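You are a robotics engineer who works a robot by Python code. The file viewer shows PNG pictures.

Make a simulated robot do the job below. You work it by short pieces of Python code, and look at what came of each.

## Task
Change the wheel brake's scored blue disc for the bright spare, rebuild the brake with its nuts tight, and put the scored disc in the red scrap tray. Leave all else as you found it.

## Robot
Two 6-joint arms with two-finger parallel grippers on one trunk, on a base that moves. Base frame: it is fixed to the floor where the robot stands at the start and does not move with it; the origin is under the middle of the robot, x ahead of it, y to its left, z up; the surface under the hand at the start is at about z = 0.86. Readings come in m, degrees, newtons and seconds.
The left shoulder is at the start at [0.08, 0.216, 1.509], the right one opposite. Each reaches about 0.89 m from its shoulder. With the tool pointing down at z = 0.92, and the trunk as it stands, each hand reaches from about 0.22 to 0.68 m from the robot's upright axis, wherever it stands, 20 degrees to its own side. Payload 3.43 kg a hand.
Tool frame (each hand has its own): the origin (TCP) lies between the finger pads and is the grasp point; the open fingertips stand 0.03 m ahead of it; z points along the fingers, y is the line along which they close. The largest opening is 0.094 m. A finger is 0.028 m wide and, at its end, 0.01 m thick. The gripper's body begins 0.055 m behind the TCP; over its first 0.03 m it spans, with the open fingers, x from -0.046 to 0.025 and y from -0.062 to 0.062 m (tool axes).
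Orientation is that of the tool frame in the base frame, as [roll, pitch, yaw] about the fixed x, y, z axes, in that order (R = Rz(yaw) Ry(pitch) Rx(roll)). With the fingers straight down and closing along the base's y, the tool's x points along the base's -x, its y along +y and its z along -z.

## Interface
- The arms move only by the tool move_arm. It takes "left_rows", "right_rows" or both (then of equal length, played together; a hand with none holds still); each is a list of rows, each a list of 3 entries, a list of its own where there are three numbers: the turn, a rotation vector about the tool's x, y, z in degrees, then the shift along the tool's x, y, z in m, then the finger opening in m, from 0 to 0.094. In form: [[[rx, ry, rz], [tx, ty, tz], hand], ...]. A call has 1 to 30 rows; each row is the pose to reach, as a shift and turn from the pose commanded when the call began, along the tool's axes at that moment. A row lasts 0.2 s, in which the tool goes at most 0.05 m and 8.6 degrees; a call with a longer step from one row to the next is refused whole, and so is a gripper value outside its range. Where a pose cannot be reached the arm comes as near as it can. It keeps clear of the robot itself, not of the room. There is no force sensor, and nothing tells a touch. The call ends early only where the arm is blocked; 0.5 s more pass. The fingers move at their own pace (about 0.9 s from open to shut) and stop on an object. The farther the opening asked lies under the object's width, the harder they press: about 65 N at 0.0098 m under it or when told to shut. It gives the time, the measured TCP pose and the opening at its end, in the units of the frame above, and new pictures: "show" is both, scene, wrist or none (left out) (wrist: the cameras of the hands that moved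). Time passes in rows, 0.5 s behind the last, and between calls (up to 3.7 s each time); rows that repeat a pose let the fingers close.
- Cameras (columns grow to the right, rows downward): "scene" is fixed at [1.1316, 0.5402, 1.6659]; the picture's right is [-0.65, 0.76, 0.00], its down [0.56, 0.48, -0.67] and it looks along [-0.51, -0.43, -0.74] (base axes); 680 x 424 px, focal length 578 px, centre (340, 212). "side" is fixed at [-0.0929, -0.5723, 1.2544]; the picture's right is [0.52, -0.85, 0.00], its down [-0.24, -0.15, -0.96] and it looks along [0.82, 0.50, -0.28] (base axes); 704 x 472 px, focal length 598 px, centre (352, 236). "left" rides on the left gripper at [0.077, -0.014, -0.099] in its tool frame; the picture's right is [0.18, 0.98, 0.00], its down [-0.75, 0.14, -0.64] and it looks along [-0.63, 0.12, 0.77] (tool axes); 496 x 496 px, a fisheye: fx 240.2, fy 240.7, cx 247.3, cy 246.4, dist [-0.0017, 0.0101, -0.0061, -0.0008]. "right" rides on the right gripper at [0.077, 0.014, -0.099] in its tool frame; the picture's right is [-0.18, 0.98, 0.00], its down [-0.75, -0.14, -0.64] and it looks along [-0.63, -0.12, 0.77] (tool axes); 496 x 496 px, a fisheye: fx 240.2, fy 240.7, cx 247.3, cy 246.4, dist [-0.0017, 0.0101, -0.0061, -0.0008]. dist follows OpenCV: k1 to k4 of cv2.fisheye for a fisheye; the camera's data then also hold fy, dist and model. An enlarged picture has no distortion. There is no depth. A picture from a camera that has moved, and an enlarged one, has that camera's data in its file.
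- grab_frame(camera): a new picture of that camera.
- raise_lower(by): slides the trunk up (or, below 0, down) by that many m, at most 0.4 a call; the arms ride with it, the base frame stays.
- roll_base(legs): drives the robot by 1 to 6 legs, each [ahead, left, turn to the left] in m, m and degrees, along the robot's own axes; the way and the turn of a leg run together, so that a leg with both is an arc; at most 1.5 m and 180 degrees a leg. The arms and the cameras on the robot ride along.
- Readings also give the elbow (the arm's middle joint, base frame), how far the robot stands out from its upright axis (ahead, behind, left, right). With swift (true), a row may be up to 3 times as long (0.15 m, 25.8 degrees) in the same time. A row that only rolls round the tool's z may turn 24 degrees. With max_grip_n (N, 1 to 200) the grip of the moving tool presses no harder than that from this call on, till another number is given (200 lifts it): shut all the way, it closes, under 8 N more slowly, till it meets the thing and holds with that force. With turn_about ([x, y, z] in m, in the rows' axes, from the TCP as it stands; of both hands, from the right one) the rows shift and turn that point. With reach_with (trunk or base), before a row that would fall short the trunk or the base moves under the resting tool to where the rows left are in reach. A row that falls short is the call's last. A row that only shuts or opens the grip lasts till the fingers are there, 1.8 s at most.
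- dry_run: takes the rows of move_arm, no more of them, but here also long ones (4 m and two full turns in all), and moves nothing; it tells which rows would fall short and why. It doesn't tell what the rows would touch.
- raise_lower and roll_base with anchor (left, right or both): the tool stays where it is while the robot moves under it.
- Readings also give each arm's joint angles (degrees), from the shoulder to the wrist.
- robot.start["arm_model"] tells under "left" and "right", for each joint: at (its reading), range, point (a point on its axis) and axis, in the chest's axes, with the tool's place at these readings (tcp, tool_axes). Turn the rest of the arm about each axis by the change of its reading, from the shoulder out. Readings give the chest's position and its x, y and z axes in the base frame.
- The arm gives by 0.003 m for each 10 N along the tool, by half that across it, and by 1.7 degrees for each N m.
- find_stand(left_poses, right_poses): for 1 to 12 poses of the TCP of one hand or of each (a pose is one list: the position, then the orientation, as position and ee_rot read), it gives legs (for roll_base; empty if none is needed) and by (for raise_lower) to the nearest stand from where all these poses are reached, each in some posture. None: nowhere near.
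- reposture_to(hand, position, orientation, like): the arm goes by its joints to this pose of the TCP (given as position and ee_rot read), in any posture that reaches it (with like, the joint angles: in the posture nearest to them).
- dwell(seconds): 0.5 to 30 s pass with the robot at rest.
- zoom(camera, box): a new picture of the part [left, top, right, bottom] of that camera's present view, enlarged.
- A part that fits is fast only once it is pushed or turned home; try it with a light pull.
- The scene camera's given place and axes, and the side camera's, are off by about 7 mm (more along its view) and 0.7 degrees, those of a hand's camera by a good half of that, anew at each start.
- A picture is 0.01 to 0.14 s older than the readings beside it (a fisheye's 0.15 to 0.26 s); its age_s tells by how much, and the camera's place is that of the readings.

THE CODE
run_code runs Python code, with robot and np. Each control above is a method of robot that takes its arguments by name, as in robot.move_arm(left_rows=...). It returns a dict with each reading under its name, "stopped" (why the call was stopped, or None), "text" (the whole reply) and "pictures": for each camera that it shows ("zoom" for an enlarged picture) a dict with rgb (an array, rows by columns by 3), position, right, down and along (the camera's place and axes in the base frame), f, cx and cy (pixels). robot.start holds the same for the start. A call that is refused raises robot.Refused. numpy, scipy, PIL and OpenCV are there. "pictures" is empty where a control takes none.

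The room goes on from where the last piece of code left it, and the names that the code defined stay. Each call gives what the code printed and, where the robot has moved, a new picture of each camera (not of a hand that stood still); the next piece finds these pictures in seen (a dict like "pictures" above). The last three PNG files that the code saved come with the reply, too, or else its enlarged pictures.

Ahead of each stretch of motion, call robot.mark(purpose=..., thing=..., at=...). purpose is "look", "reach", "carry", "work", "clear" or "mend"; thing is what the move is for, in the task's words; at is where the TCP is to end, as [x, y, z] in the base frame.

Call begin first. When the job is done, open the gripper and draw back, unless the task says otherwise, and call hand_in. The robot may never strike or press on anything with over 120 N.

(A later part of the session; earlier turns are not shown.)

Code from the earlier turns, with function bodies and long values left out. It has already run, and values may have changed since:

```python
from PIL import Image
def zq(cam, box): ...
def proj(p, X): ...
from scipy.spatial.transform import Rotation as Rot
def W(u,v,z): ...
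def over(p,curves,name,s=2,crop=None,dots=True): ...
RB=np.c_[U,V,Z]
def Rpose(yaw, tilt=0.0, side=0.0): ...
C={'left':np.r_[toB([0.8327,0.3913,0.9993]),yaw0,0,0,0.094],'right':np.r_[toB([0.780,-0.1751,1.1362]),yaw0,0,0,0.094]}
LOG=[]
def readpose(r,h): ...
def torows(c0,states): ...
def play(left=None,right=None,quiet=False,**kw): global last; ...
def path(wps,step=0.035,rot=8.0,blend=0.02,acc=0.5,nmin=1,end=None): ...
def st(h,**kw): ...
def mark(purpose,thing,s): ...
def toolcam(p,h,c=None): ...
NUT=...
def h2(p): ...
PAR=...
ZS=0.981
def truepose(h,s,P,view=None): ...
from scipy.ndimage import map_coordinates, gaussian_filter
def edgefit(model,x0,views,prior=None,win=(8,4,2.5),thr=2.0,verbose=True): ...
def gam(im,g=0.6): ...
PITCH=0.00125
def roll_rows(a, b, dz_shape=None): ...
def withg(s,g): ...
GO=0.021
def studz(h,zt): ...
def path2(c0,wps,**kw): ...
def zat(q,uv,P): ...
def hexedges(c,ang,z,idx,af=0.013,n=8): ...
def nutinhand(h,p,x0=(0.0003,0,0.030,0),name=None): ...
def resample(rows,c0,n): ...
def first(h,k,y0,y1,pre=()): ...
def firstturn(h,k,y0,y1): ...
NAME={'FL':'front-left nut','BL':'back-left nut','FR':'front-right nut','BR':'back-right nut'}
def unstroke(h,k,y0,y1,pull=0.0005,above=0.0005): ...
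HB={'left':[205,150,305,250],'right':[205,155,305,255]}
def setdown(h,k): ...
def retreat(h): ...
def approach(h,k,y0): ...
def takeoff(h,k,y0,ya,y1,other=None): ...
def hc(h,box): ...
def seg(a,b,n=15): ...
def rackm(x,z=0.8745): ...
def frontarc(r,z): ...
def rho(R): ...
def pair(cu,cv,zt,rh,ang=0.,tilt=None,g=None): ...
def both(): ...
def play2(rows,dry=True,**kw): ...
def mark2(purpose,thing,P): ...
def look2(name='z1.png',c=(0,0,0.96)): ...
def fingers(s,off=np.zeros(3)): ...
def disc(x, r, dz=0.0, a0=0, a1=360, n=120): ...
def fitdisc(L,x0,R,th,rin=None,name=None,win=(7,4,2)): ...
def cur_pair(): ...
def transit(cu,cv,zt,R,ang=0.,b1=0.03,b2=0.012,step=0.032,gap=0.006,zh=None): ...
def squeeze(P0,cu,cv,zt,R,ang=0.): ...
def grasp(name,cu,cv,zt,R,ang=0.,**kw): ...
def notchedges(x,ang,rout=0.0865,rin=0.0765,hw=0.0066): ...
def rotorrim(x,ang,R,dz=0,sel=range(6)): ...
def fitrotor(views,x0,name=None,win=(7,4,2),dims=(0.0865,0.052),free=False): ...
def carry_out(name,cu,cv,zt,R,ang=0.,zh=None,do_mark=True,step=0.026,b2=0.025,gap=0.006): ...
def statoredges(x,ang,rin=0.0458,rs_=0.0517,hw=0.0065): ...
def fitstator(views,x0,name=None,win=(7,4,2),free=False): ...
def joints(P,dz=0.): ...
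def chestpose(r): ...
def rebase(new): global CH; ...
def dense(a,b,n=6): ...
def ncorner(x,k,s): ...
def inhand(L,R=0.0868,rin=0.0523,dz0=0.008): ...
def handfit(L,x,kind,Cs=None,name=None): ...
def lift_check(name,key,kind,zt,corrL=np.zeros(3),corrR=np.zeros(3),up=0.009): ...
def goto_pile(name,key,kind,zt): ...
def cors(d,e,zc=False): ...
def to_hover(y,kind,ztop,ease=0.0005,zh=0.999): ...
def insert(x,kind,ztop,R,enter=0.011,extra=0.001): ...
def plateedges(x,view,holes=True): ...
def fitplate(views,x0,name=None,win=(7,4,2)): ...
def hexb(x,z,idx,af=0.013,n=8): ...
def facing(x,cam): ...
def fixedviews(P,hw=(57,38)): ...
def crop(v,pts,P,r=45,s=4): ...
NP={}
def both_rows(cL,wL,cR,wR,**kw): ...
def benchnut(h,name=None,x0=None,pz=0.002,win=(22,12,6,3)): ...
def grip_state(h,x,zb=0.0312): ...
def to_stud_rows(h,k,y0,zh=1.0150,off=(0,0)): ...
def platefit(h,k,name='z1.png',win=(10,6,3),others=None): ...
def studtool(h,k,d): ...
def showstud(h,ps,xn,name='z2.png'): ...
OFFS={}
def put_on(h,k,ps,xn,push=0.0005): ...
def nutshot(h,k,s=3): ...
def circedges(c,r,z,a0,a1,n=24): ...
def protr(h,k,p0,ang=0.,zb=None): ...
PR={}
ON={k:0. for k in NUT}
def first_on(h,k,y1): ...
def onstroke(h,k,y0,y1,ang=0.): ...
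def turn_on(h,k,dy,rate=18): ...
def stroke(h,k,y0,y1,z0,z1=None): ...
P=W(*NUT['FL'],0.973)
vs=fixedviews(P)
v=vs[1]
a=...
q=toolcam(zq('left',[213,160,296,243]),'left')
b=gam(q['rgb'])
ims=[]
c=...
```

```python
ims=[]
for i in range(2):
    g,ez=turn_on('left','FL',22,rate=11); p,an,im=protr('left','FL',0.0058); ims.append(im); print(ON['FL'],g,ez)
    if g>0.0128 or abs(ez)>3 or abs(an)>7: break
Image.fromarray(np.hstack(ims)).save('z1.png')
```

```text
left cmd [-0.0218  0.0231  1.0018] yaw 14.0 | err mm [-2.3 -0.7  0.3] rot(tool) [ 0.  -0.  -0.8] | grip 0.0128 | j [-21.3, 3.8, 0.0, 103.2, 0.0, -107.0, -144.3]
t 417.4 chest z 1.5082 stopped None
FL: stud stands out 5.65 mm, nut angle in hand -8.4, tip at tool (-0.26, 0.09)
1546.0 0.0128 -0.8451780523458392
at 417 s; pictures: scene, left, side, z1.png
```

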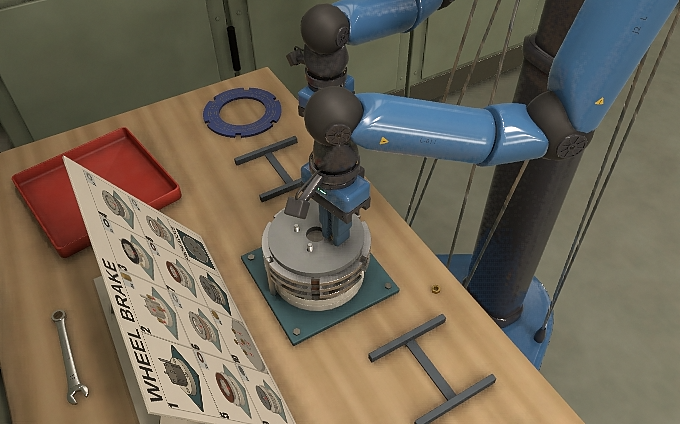

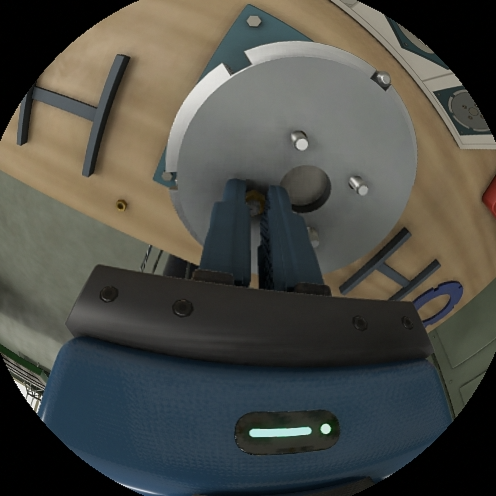

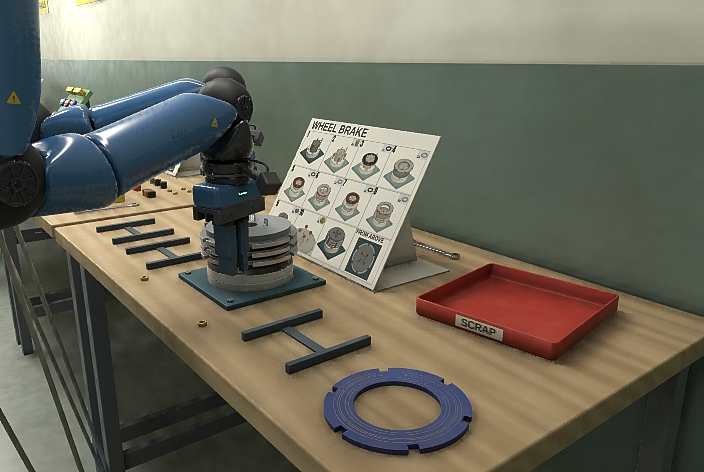

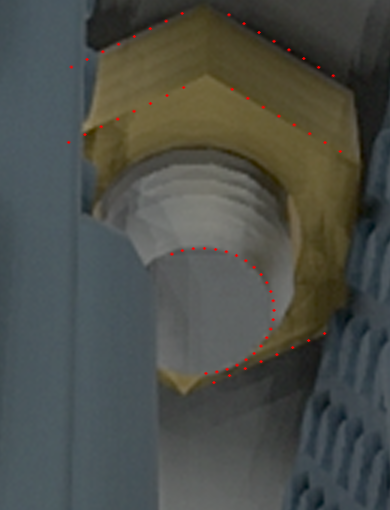

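```python
def pad(*seqs):
    n=max(len(s) for s in seqs); return [list(s)+[s[-1]]*(n-len(s)) for s in seqs]
def dry(left=None,right=None):
    seq={h:q for h,q in (('left',left),('right',right)) if q is not None}; P=dict(zip(seq,pad(*seq.values()))); n=len(next(iter(P.values())))
    idx=np.unique(np.linspace(0,n-1,min(30,n)).round().astype(int))
    t=robot.dry_run(**{h+'_rows':torows(C[h],[P[h][i] for i in idx]) for h in P})['text']; assert t.startswith('every'),t
def to_nut_rows(h,k,yaw):
    c=withg(C[h],0.024); n=NP[k]; y=c[3]
    w1=c.copy(); w1[2]=1.026; w1[3]=y+(yaw-y)*0.08
    w2=st(h,u=-0.14,v=n[1]*0.92,z=1.012,yaw=y+(yaw-y)*0.6,g=0.024); w3=st(h,u=n[0],v=n[1],z=0.925,yaw=yaw-(yaw-y)*0.02,g=0.024); w4=st(h,u=n[0],v=n[1],z=0.8945,yaw=yaw,g=0.024)
    return [c]+path2(c,[w1,w2,w3,w4],blend=[0.007,0.035,0.015],step=0.033,rot=8.3,acc=0.45,end=0.25)
def wait_to_stud(h,k,y0,zh=1.0145,off=(0,0)):
    c=C[h]; n=NUT[k]+np.array(off); y=c[3]
    w1=st(h,z=1.026,u=c[0]*0.65+n[0]*0.35,v=c[1]*0.65+n[1]*0.35,yaw=y+(y0-y)*0.35)
    w2=st(h,u=n[0],v=n[1],z=1.024,yaw=y0-(y0-y)*0.03); w3=st(h,u=n[0],v=n[1],z=zh,yaw=y0)
    return path2(c,[w1,w2,w3],blend=[0.03,0.004],step=0.022,rot=8.0,acc=0.4,end=0.3)
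A=to_nut_rows('left','BL',120); Bq=wait_to_stud('right','BR',383,off=(0.001,0))
Bq=[C['right'].copy()]*max(0,len(A)-len(Bq))+Bq
print(len(A),len(Bq),'least gap',min(np.linalg.norm(a[:2]-b[:2]) for a,b in zip(*pad(A,Bq))).round(3))
dry(A,Bq); mark('carry',NAME['BR'],Bq[-1]); r=play(left=A,right=Bq)
d=platefit('right','BR'); ps=studtool('right','BR',d); print('stud top in tool mm',(ps*1000).round(2))
_=showstud('right',ps,[0.0004,-0.0001,0.0312])
xl,il=benchnut('left',name='z3.png')
```

```text
18 18 least gap 0.213
left cmd [-0.155   0.1268  0.8945] yaw 120.0 | err mm [-0.4  0.4  0. ] rot(tool) [-0.1  0.1  0.1] | grip 0.0236 | j [-8.3, -20.8, 0.0, 107.1, -0.2, -86.3, -52.0]
right cmd [ 0.0236 -0.0226  1.0145] yaw 383.0 | err mm [-0.8  1.   0.3] rot(tool) [-0.1  0.4 -0. ] | grip 0.0117 | j [-32.4, 18.4, 0.0, 86.0, -0.1, -104.0, -170.2]
t 422.0 chest z 1.5082 stopped None
fit [ 2.000e-03 -2.200e-03 -2.000e-04  5.815e-01] n 164 inl 0.83 med 0.44
stud top in tool mm [-2.000e-02  2.430e+00  3.368e+01]
fit [-0.0006  0.0011  0.0338  0.0051] n 68 inl 0.75 med 0.39
at 422 s; pictures: scene, right, left, side, z1.png, z2.png, z3.png
```

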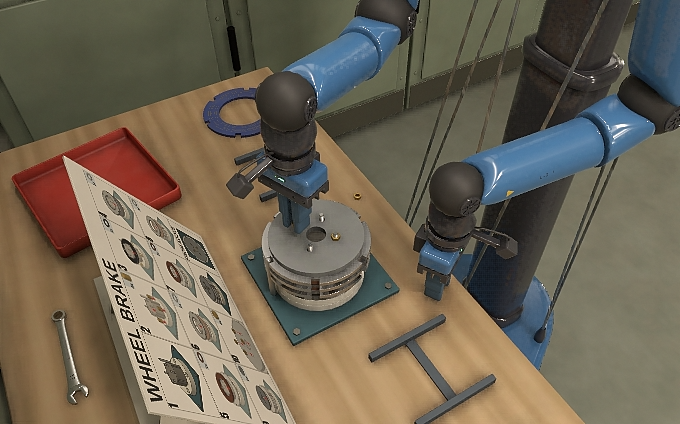

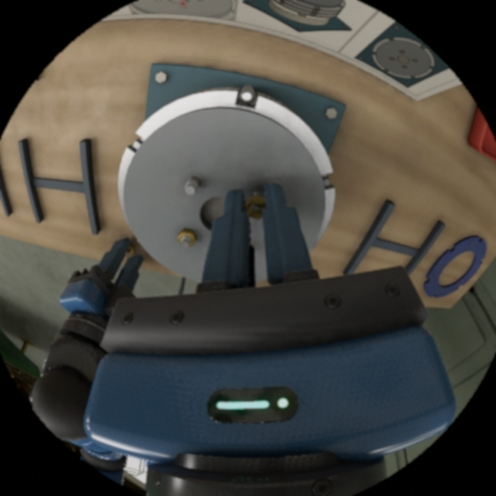

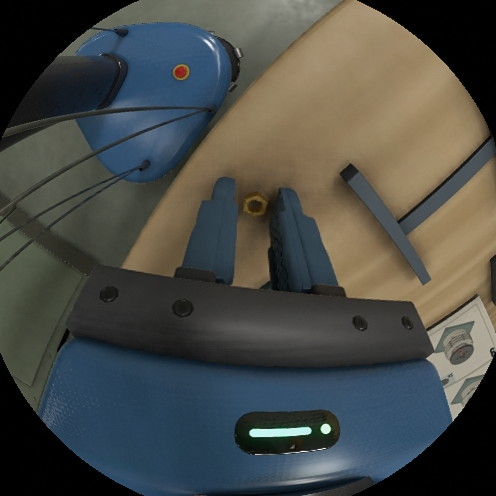

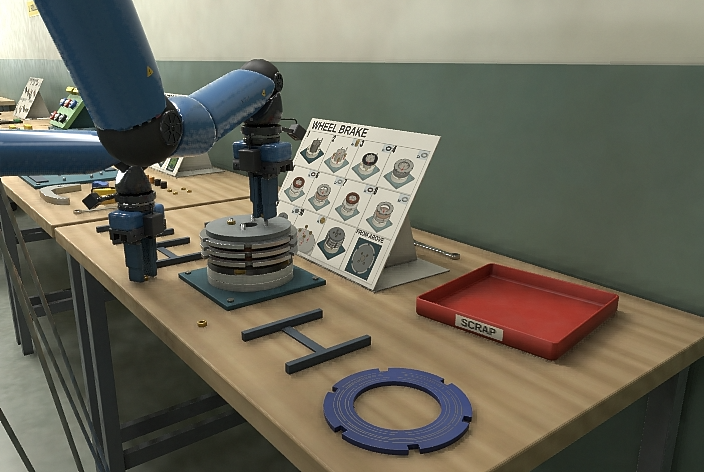

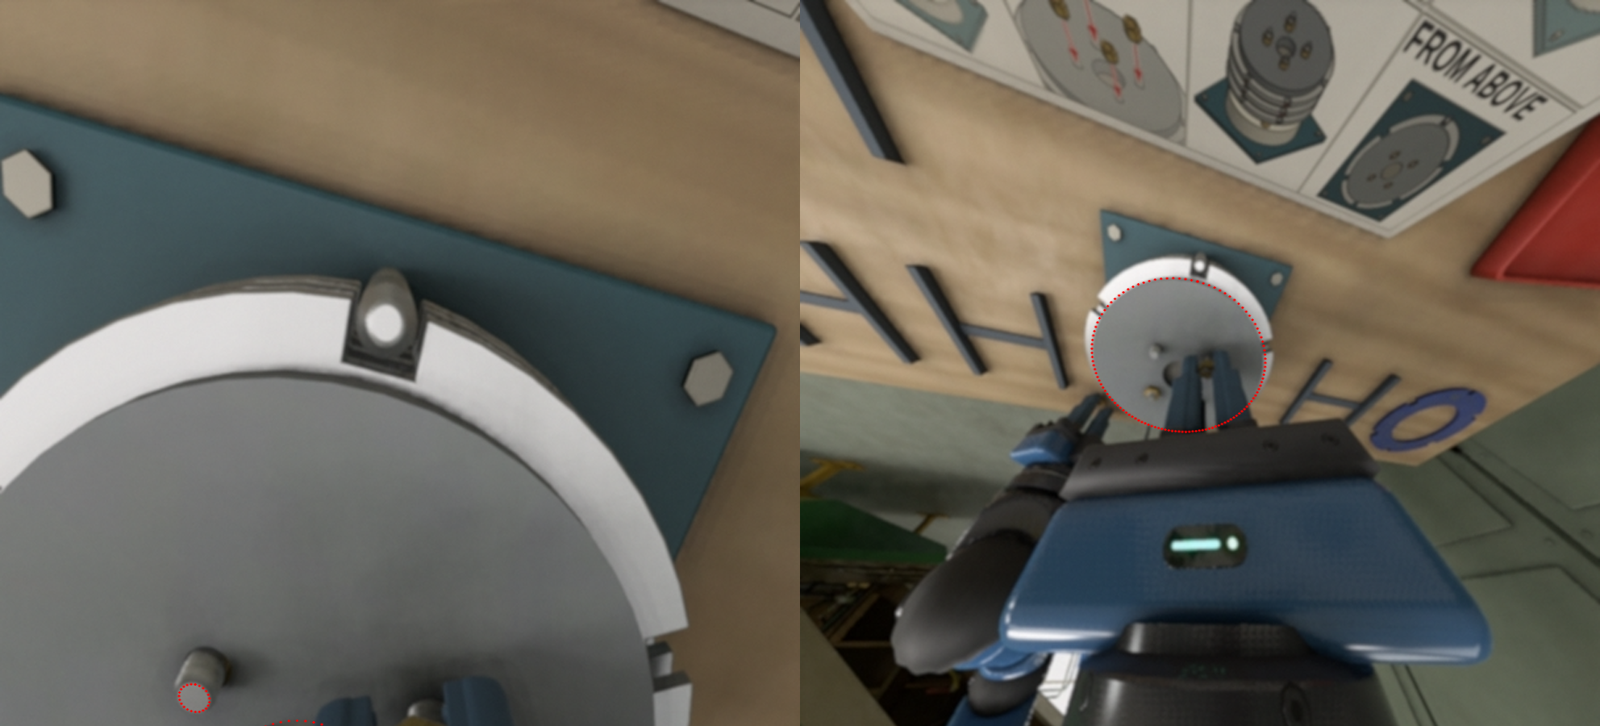

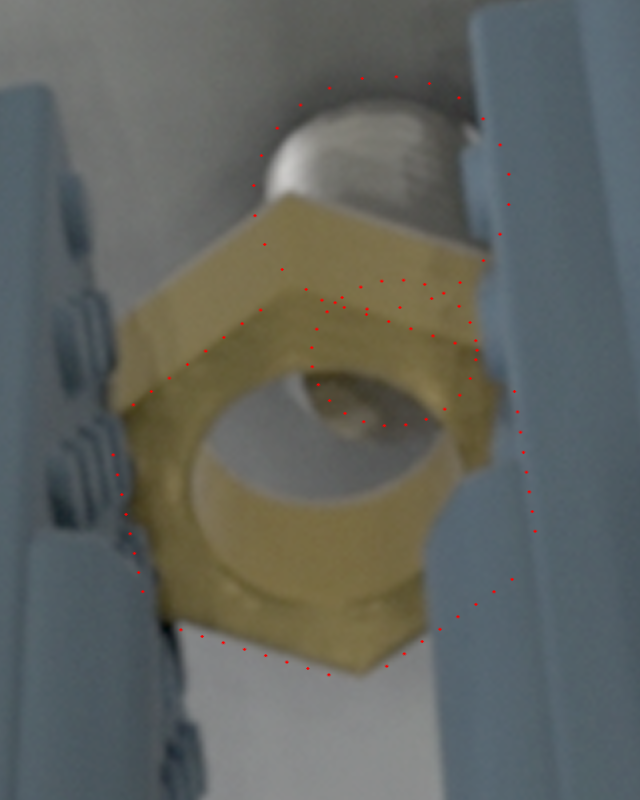

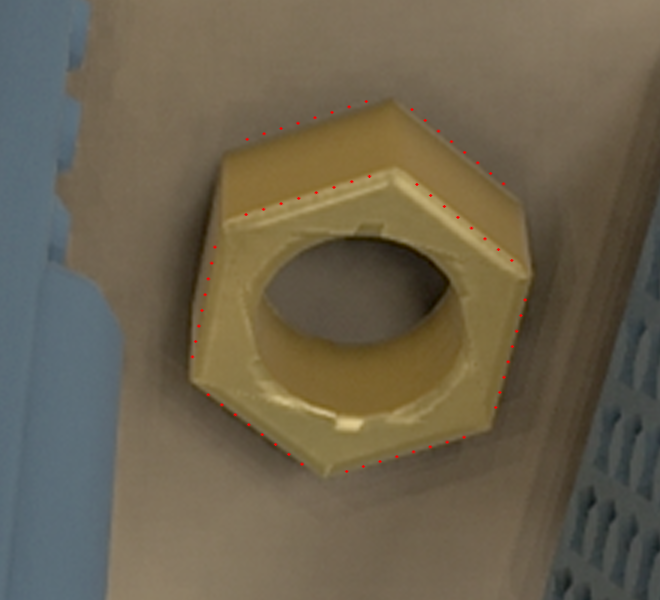

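```python
def fixedcheck(h,k,d,name='z1.png'):
    P=W(0,0,0.978); vs=fixedviews(P); t,R=truepose(h,C[h],PAR,None); s=C[h].copy(); s[:3]=t-d[:3]; s[6]=0.012
    ims=[]
    for v in vs:
        v['rgb']=gam(v['rgb'],0.8); c=proj(v,P)[0].astype(int)
        ims.append(over(v,[np.vstack([fingers(s),disc([*NUT[k],ZS,0,0],0.0028,n=16)[:,0]])],None,s=2,crop=[c[0]-190,c[1]-150,c[0]+190,c[1]+150]))
    Image.fromarray(np.hstack(ims)).save(name)
fixedcheck('right','BR',d)
v=fixedviews(W(*NUT['FL'],0.973))[0]; c=proj(v,W(*NUT['FL'],0.973))[0].astype(int)
_=over(v,[hexb([*NUT['FL'],23.3],0.9696,range(6))[:,0]],'z2.png',s=8,crop=[c[0]-45,c[1]-45,c[0]+45,c[1]+35])
```

```text
at 422 s; pictures: z1.png, z2.png
```

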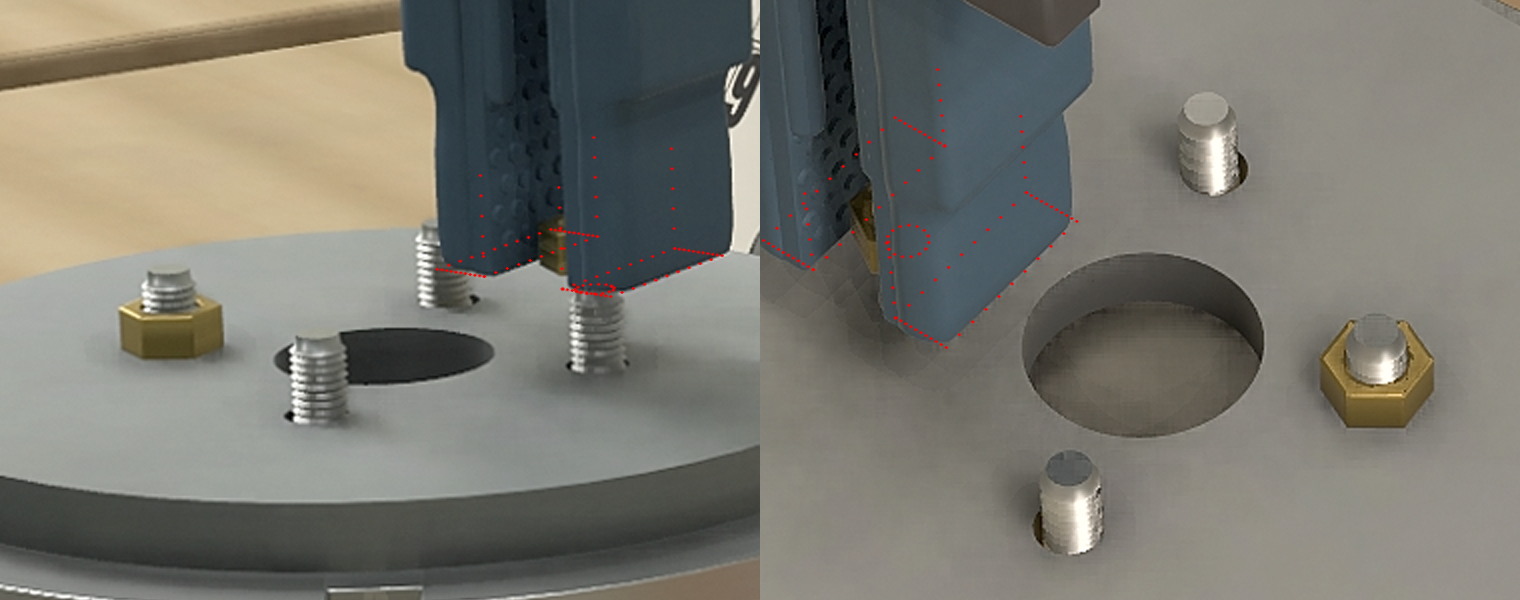

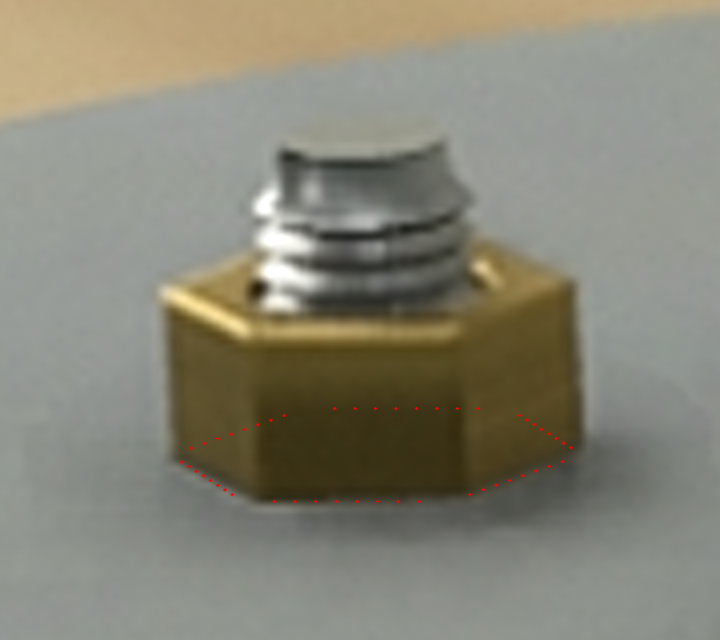

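```python
gl=grip_state('left',[-0.0006,0.0011,0.0338])
Bq=put_on('right','BR',np.array([-0.0004,0.0023,0.0337]),[0.0003,-0.0001,0.0312],push=0.0007)
r=play(left=[gl,gl,withg(gl,0.002)],right=Bq)
assert 0.0105<r['left_grip_width']<0.0128
PR['BR'],_,im0=protr('right','BR',0.0005)
Image.fromarray(im0).resize((780,1020)).save('z1.png')
xnL=nutinhand('left',zq('left',HB['left']),x0=(0,0,0.031,0),name='z2.png')
```

```text
offsets mm [ 1.29 -2.48 -0.2 ]
left cmd [-0.1537  0.1268  0.8919] yaw 120.0 | err mm [-0.7 -0.8  0.3] rot(tool) [-0.1  0.1  0.1] | grip 0.0120 | j [-8.6, -20.5, 0.0, 106.5, -0.2, -86.0, -51.8]
right cmd [ 0.0239 -0.0251  1.0048] yaw 383.0 | err mm [-1.6  1.1 -0.9] rot(tool) [ 0.1  0.2 -0.1] | grip 0.0117 | j [-32.1, 18.1, 0.0, 84.7, 0.1, -102.6, -170.6]
t 423.9 chest z 1.5083 stopped None
BR: stud stands out 0.59 mm, nut angle in hand 0.5, tip at tool (0.68, -0.13)
fit [-0.0031  0.0011  0.0369  0.0007] n 44 inl 0.82 med 0.37
at 424 s; pictures: scene, right, left, side, z1.png, z2.png
```

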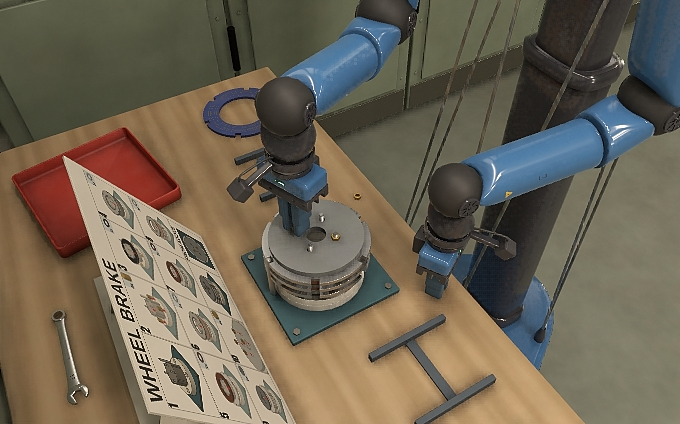

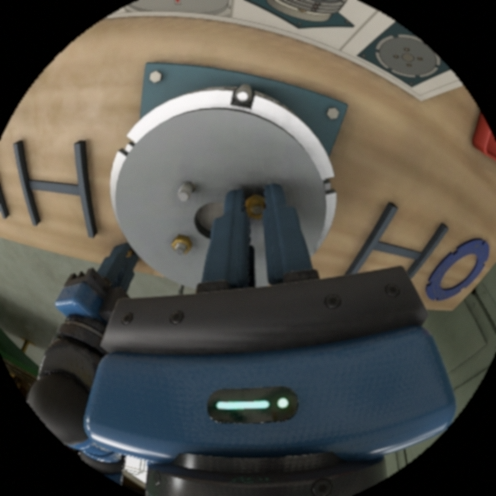

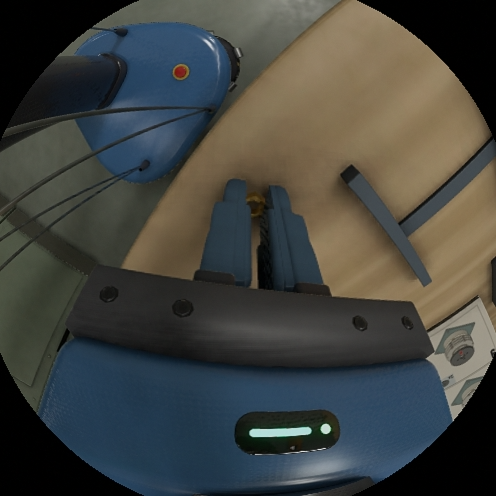

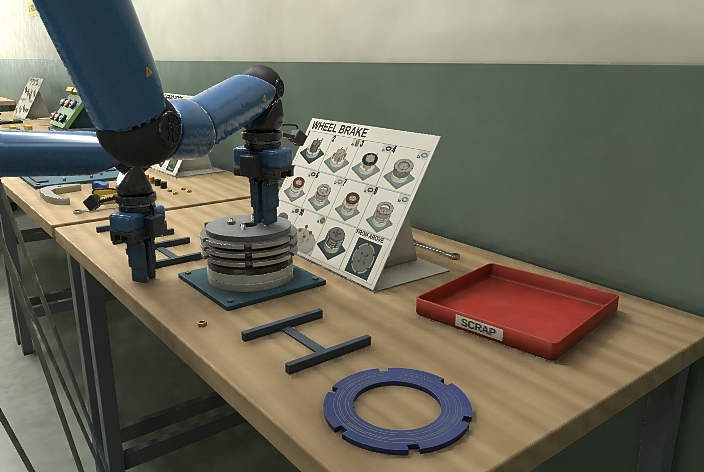

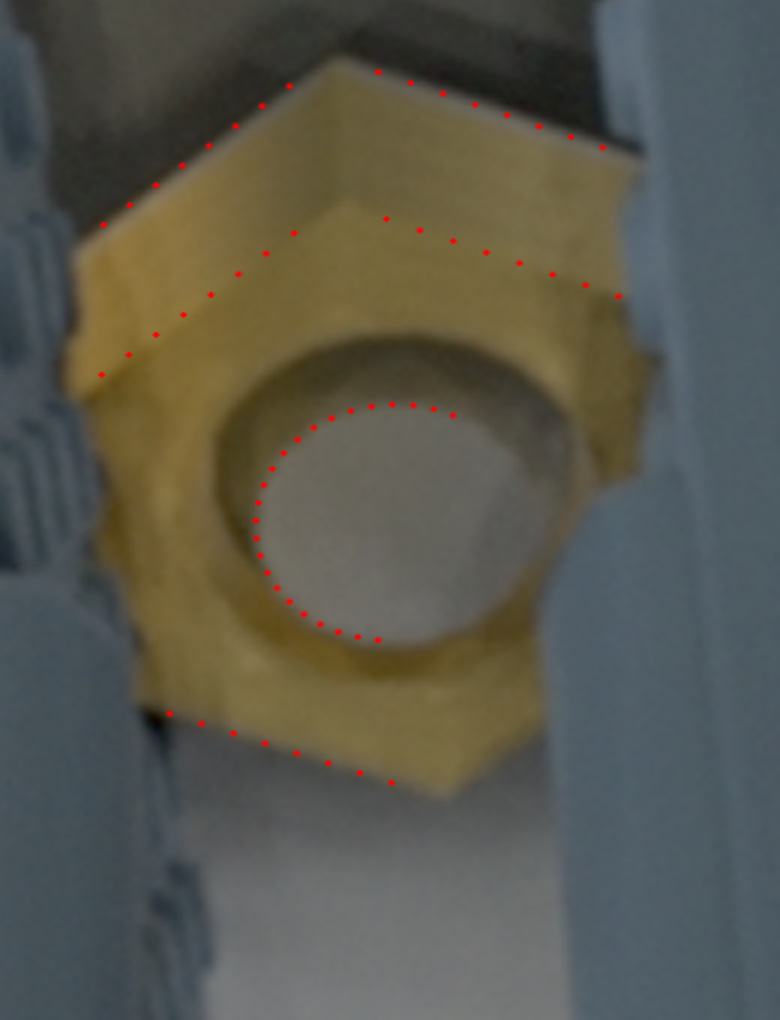

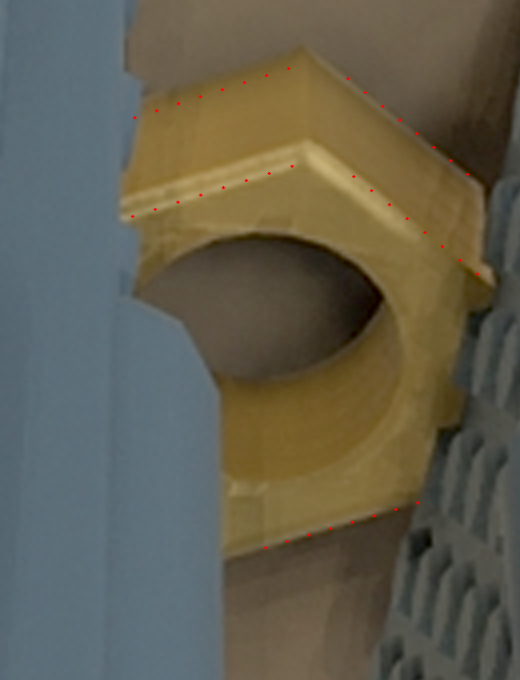

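```python
ZMIN=1.0016
def first_on(h,k,y1,other=None):
    a=C[h].copy(); b=a.copy(); b[3]=y1; b[2]-=(a[3]-y1)/360*PITCH; o='left' if h=='right' else 'right'
    mark('work',NAME[k],b); kw={h:roll_rows(a,b)}
    if other is not None: kw[o]=other
    r=play(**kw); ON[k]+=a[3]-y1; p0=PR[k]
    PR[k],an,im=protr(h,k,PR[k]+(a[3]-y1)/360*PITCH); print('   advance mm %.2f'%((PR[k]-p0)*1000)); return im,PR[k]-p0
WL=st('left',u=-0.095,v=0.195,z=0.995,yaw=225)
A=path([C['left'],st('left',z=0.93,yaw=145),WL],blend=0.02,step=0.018,rot=7.6); print(len(A)); dry(left=A)
im,adv=first_on('right','BR',45,other=A); ims=[im]
assert adv>0.0006
for i in range(3):
    p=PR['BR']; im,g,an=onstroke('right','BR',345,45); ims.append(im)
    if not(0.0105<g<0.0124) or abs(an)>4 or abs(PR['BR']-p-0.00104)>0.0005: break
Image.fromarray(np.hstack(ims)).save('z1.png')
```

```text
16
left cmd [-0.095  0.195  0.995] yaw 225.0 | err mm [-1.2  1.1  0.9] rot(tool) [0.1 0.  0.3] | grip 0.0120 | j [7.2, -11.1, 0.0, 117.7, 0.0, -106.5, 37.0]
right cmd [ 0.0239 -0.0251  1.0036] yaw 45.0 | err mm [-2.1  2.  -0.3] rot(tool) [-0.1  0.2 -0. ] | grip 0.0117 | j [-32.1, 18.0, 0.0, 84.6, -0.1, -102.3, 167.5]
t 427.5 chest z 1.5083 stopped None
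BR: stud stands out 1.83 mm, nut angle in hand -0.4, tip at tool (0.63, -0.09)
   advance mm 1.25
right cmd [ 0.0239 -0.0251  1.0019] yaw 45.0 | err mm [-1.2  1.7 -0. ] rot(tool) [-0.1  0.4  0.1] | grip 0.0117 | j [-32.1, 18.0, 0.0, 84.4, 0.0, -102.0, 167.6]
t 435.2 chest z 1.5094 stopped None
BR: stud stands out 2.87 mm, nut angle in hand -0.6, tip at tool (-0.41, -0.08)
   turned 638.0 advance mm 1.03 of 1.04
right cmd [ 0.0239 -0.0251  1.0014] yaw 45.0 | err mm [-1.4  2.1 -0.6] rot(tool) [ 0.2  0.4 -0.1] | grip 0.0117 | j [-32.0, 18.0, 0.0, 84.3, 0.3, -101.9, 167.4]
t 442.6 chest z 1.5081 stopped None
BR: stud stands out 3.82 mm, nut angle in hand -0.1, tip at tool (-0.59, -0.12)
   turned 938.0 advance mm 0.96 of 1.04
right cmd [ 0.0239 -0.0251  1.0014] yaw 45.0 | err mm [-0.1  3.  -1.6] rot(tool) [ 0.   0.6 -0. ] | grip 0.0117 | j [-32.0, 17.9, 0.0, 84.2, 0.2, -101.5, 167.5]
t 450.2 chest z 1.5079 stopped None
BR: stud stands out 4.73 mm, nut angle in hand -2.5, tip at tool (0.91, -1.06)
   turned 1238.0 advance mm 0.91 of 1.04
at 450 s; pictures: scene, right, left, side, z1.png
```

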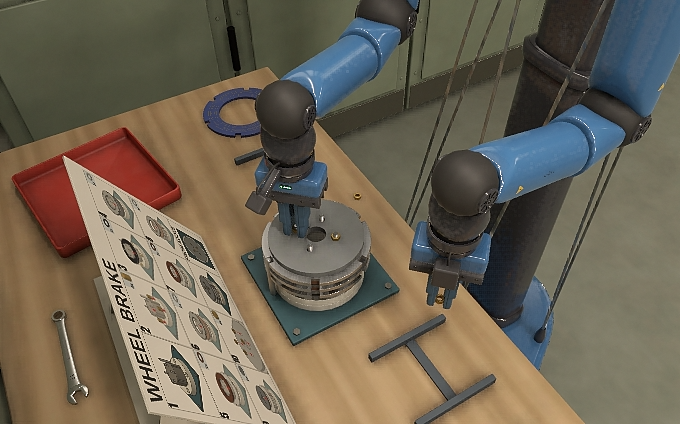

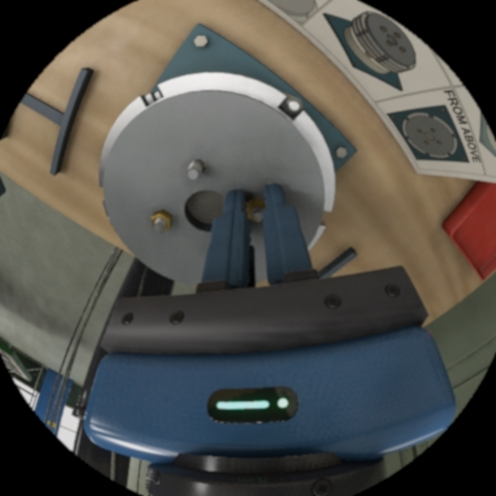

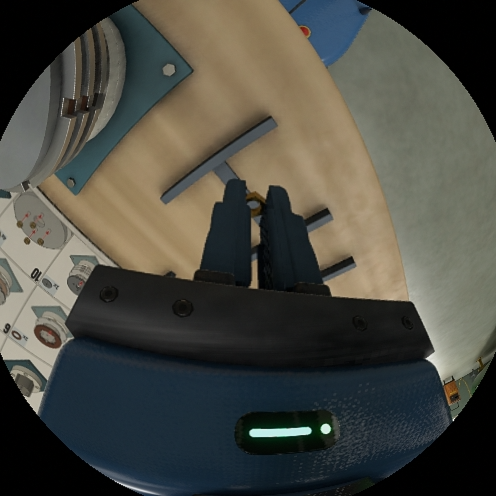

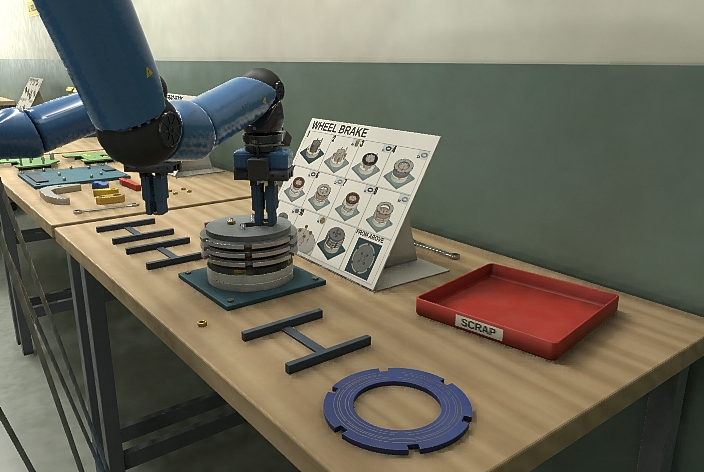

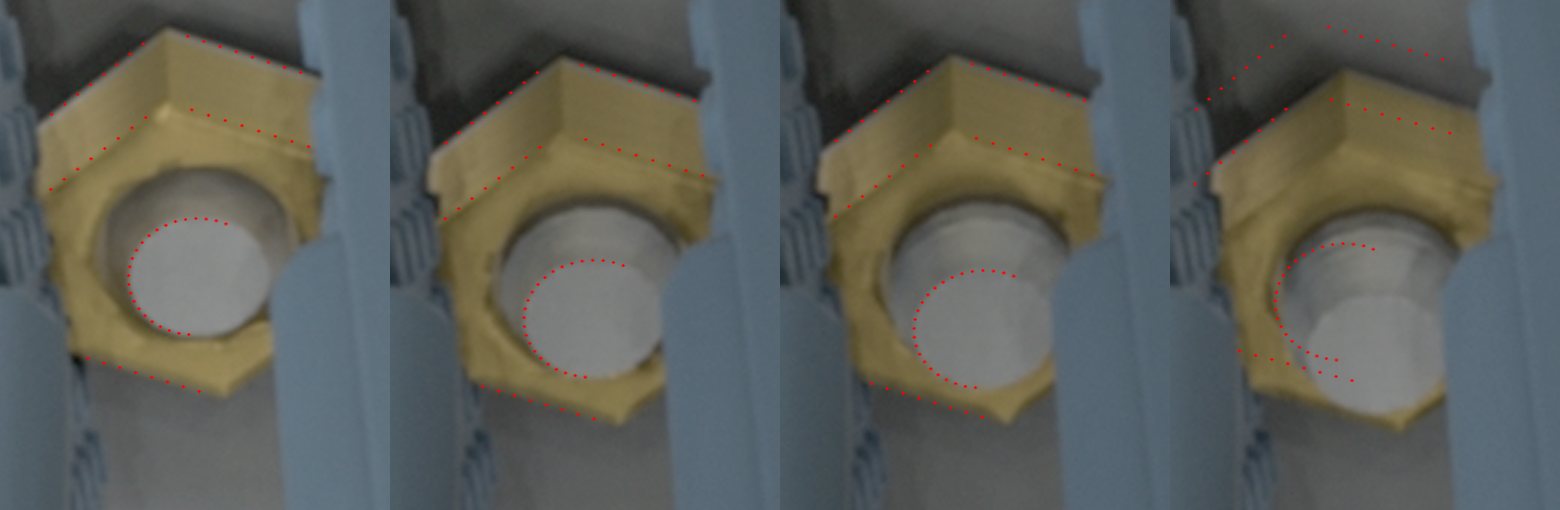

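```python
def protr(h,k,p0,ang=0.,zb=None):
    q=toolcam(zq(h,HB[h]),h); G=gaussian_filter(q['rgb'].astype(float),(1.0,1.0,0)); zn=0.0312
    def score(E):
        a=proj(q,E[:,0]); b=proj(q,E[:,1]); t=b-a; t/=np.linalg.norm(t,axis=1)[:,None]; n=np.c_[-t[:,1],t[:,0]]*1.5
        f=lambda P: np.stack([map_coordinates(G[...,c],[P[:,1],P[:,0]],order=1) for c in range(3)],1)
        return np.mean(np.sqrt(np.linalg.norm(f(a+n)-f(a-n),axis=1)))
    def mn(x): return [np.vstack([hexedges(x[:2],x[2],zn,[-1,0],n=12),hexedges(x[:2],x[2],zn-0.0065,[-1,0,2 if h=='left' else 3])])]
    best=max(((score(mn([cx,cy,np.radians(a)])[0]),cx,cy,a) for cx in np.arange(-0.0025,0.003,0.0002) for cy in (-0.0004,0,0.0004) for a in np.arange(ang-24,ang+7,3)))
    n=edgefit(mn,[best[1],best[2],np.radians(best[3])],[q],prior=[0.002,0.001,0.3],win=(4,2),thr=1.0,verbose=False)
    a0,a1=((-35,165) if h=='left' else (-165,35))
    def ms(x): return [circedges([n[0],n[1]+x[1]],0.0029,zn-0.0065-x[0],a0,a1)]
    b2=max((score(ms([p,dy])[0]),p,dy) for p in np.arange(p0-0.0013,p0+0.0013,0.0001) for dy in (-0.0002,0,0.0002))
    s=edgefit(ms,b2[1:],[q],prior=[0.002,0.0003],win=(3,2),thr=1.0,verbose=False)
    q['rgb']=gam(q['rgb']); c=proj(q,[0,0,0.0255])[0].astype(int)
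    im=over(q,[np.vstack([ms(s)[0][:,0],mn(n)[0][:,0]])],None,s=3,crop=[c[0]-65,c[1]-85,c[0]+65,c[1]+85])
    print('%s: stud stands out %.2f mm, nut angle in hand %.1f, nut base at tool z ~%.1f'%(k,s[0]*1000,np.degrees(n[2]),(zn+n[0]/0.6)*1000))
    return s[0],np.degrees(n[2]),im
PR['BR'],an,im0=protr('right','BR',0.0049)
def laststroke(h,k,y0,y1,z0,slow=60):
    o=OFFS[k]
    a=withg(C[h],GO); b=st(h,u=NUT[k][0]+o[0],v=NUT[k][1]+o[1],z=z0,yaw=y0,g=GO); c=withg(b,0.002)
    tail=np.array([18,15,12,9,6.]); body=y0-y1-tail.sum(); nb=int(np.ceil(body/23.8+0.5)); w=np.ones(nb); w[0]=0.5
    rows=[]
    for dy in np.cumsum(np.r_[w/w.sum()*body,tail]):
        s=c.copy(); s[3]=y0-dy; rows.append(s)
    r=play(**{h:[a]+roll_rows(a,b)+[c]+rows}); ON[k]+=y0-y1
    p,R=readpose(r,h); e=Rot.from_matrix(Rpose(*C[h][3:6]).T@R).as_rotvec(degrees=True)
    PR[k],an,im=protr(h,k,0.0055); print('   turned',ON[k],'grip',r[h+'_grip_width'],'wrist lag %.2f'%e[2])
    return im,an
assert 0.0043<PR['BR']<0.0053
im,an=laststroke('right','BR',345,43,1.0021)
Image.fromarray(np.hstack([im0,im])).save('z1.png')
```

```text
BR: stud stands out 4.88 mm, nut angle in hand 0.5, nut base at tool z ~28.9
right cmd [ 0.0239 -0.0251  1.0021] yaw 43.0 | err mm [-2.3  0.7  0.2] rot(tool) [ 0.1  0.3 -0.8] | grip 0.0124 | j [-32.0, 17.8, 0.0, 84.6, 0.2, -102.1, 168.6]
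t 458.3 chest z 1.5078 stopped None
BR: stud stands out 5.06 mm, nut angle in hand -11.3, nut base at tool z ~34.5
   turned 1540.0 grip 0.0124 wrist lag -0.85
at 458 s; pictures: scene, side, z1.png
```

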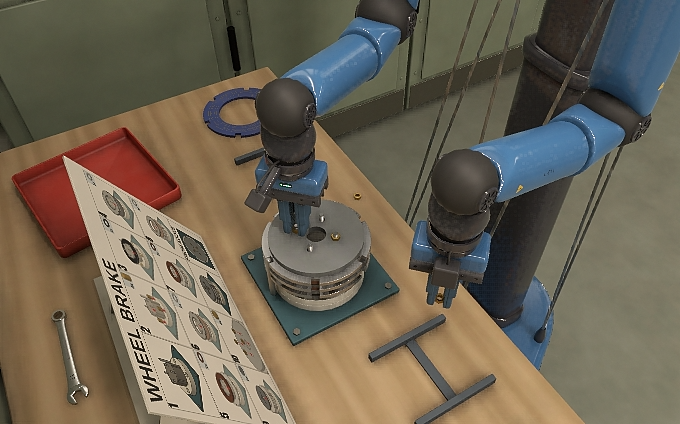

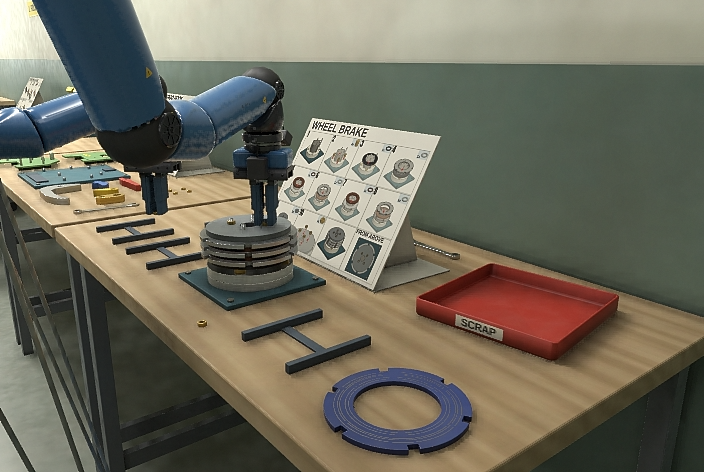

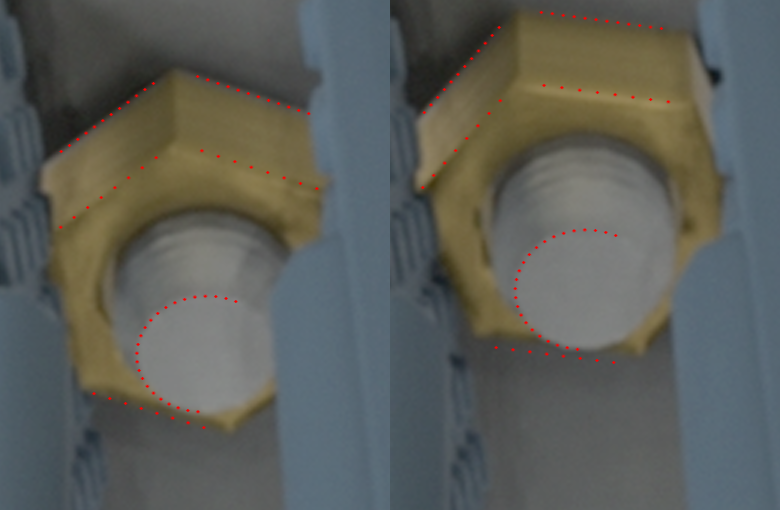

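```python
def gap(A,Bq):
    def balls(s):
        R=Rpose(*s[3:6]); return [(s[:3]+R@np.array(p),r_) for p,r_ in (([0.085,0,-0.11],0.03),([-0.01,0.04,-0.075],0.04),([-0.01,-0.04,-0.075],0.04),([0,0,-0.19],0.055),([0,0,0.01],0.03))]
    return min(np.linalg.norm(p-q)-r1-r2 for a,b in zip(*pad(A,Bq)) for p,r1 in balls(a) for q,r2 in balls(b))
Bq=to_nut_rows('right','FR',140.4); A0=wait_to_stud('left','BL',332,off=(0.0008,0.0))
for dl in range(0,10):
    A=[C['left'].copy()]*dl+A0
    if gap(A,Bq)>0.045: break
print(dl,len(A),len(Bq),gap(A,Bq))
dry(A,Bq); mark('carry',NAME['BL'],A[-1]); r=play(left=A,right=Bq)
def platefit(h,k,name='z1.png',win=(10,6,3)):
    v1=hc(h,[150,110,350,280]); v2=hc(h,[110,40,390,300])
    def circ(c,r,z,d,n=40):
        a=np.radians(d[3]); Rm=np.array([[np.cos(a),-np.sin(a)],[np.sin(a),np.cos(a)]]); p=NUT[k]+Rm@(np.array(c)-NUT[k])+d[:2]
        return disc([p[0],p[1],z+d[2],0,0],r,0,0,360,n)
    def m(d): return [np.vstack([circ([0,0],0.016,0.9696,d,30)]+[circ(NUT[j],0.0028,ZS,d,24) for j in NUT if j!=k]),circ([0,0],0.076,0.9696,d,120)]
    d=edgefit(m,[0,0,0,0],[v1,v2],prior=[0.004,0.004,0.003,1.0],win=win)
    Image.fromarray(np.hstack([over(v,[e[:,0]],None,s=1) for v,e in zip((v1,v2),m(d))])).save(name)
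    return d
d=platefit('left','BL',name='z4.png'); ps=studtool('left','BL',d); print('stud top in tool mm',(ps*1000).round(2))
_=showstud('left',ps,[0.0003,0.0003,0.0312]); fixedcheck('left','BL',d)
xr,ir=benchnut('right',name='z3.png',pz=0.001)
```

```text
5 22 17 0.05191264837130227
left cmd [0.0234 0.0226 1.0145] yaw 332.0 | err mm [-0.6 -0.5 -1.9] rot(tool) [ 0.  -0.1  0.4] | grip 0.0120 | j [-19.2, 11.0, 0.0, 96.2, 0.0, -107.3, 170.5]
right cmd [-0.1544 -0.1252  0.8945] yaw 140.4 | err mm [-1.2  1.2 -0.7] rot(tool) [-0.4 -0.2  0.1] | grip 0.0235 | j [-34.8, -14.5, 0.0, 102.4, -0.2, -87.4, 74.9]
t 463.4 chest z 1.5078 stopped None
fit [ 0.0006  0.0009 -0.0006 -0.1775] n 185 inl 0.71 med 0.5
stud top in tool mm [-0.56 -0.71 34.1 ]
fit [-0.0013  0.0005  0.0351  0.0125] n 68 inl 0.93 med 0.24
at 463 s; pictures: scene, right, left, side, z2.png, z1.png, z3.png
```

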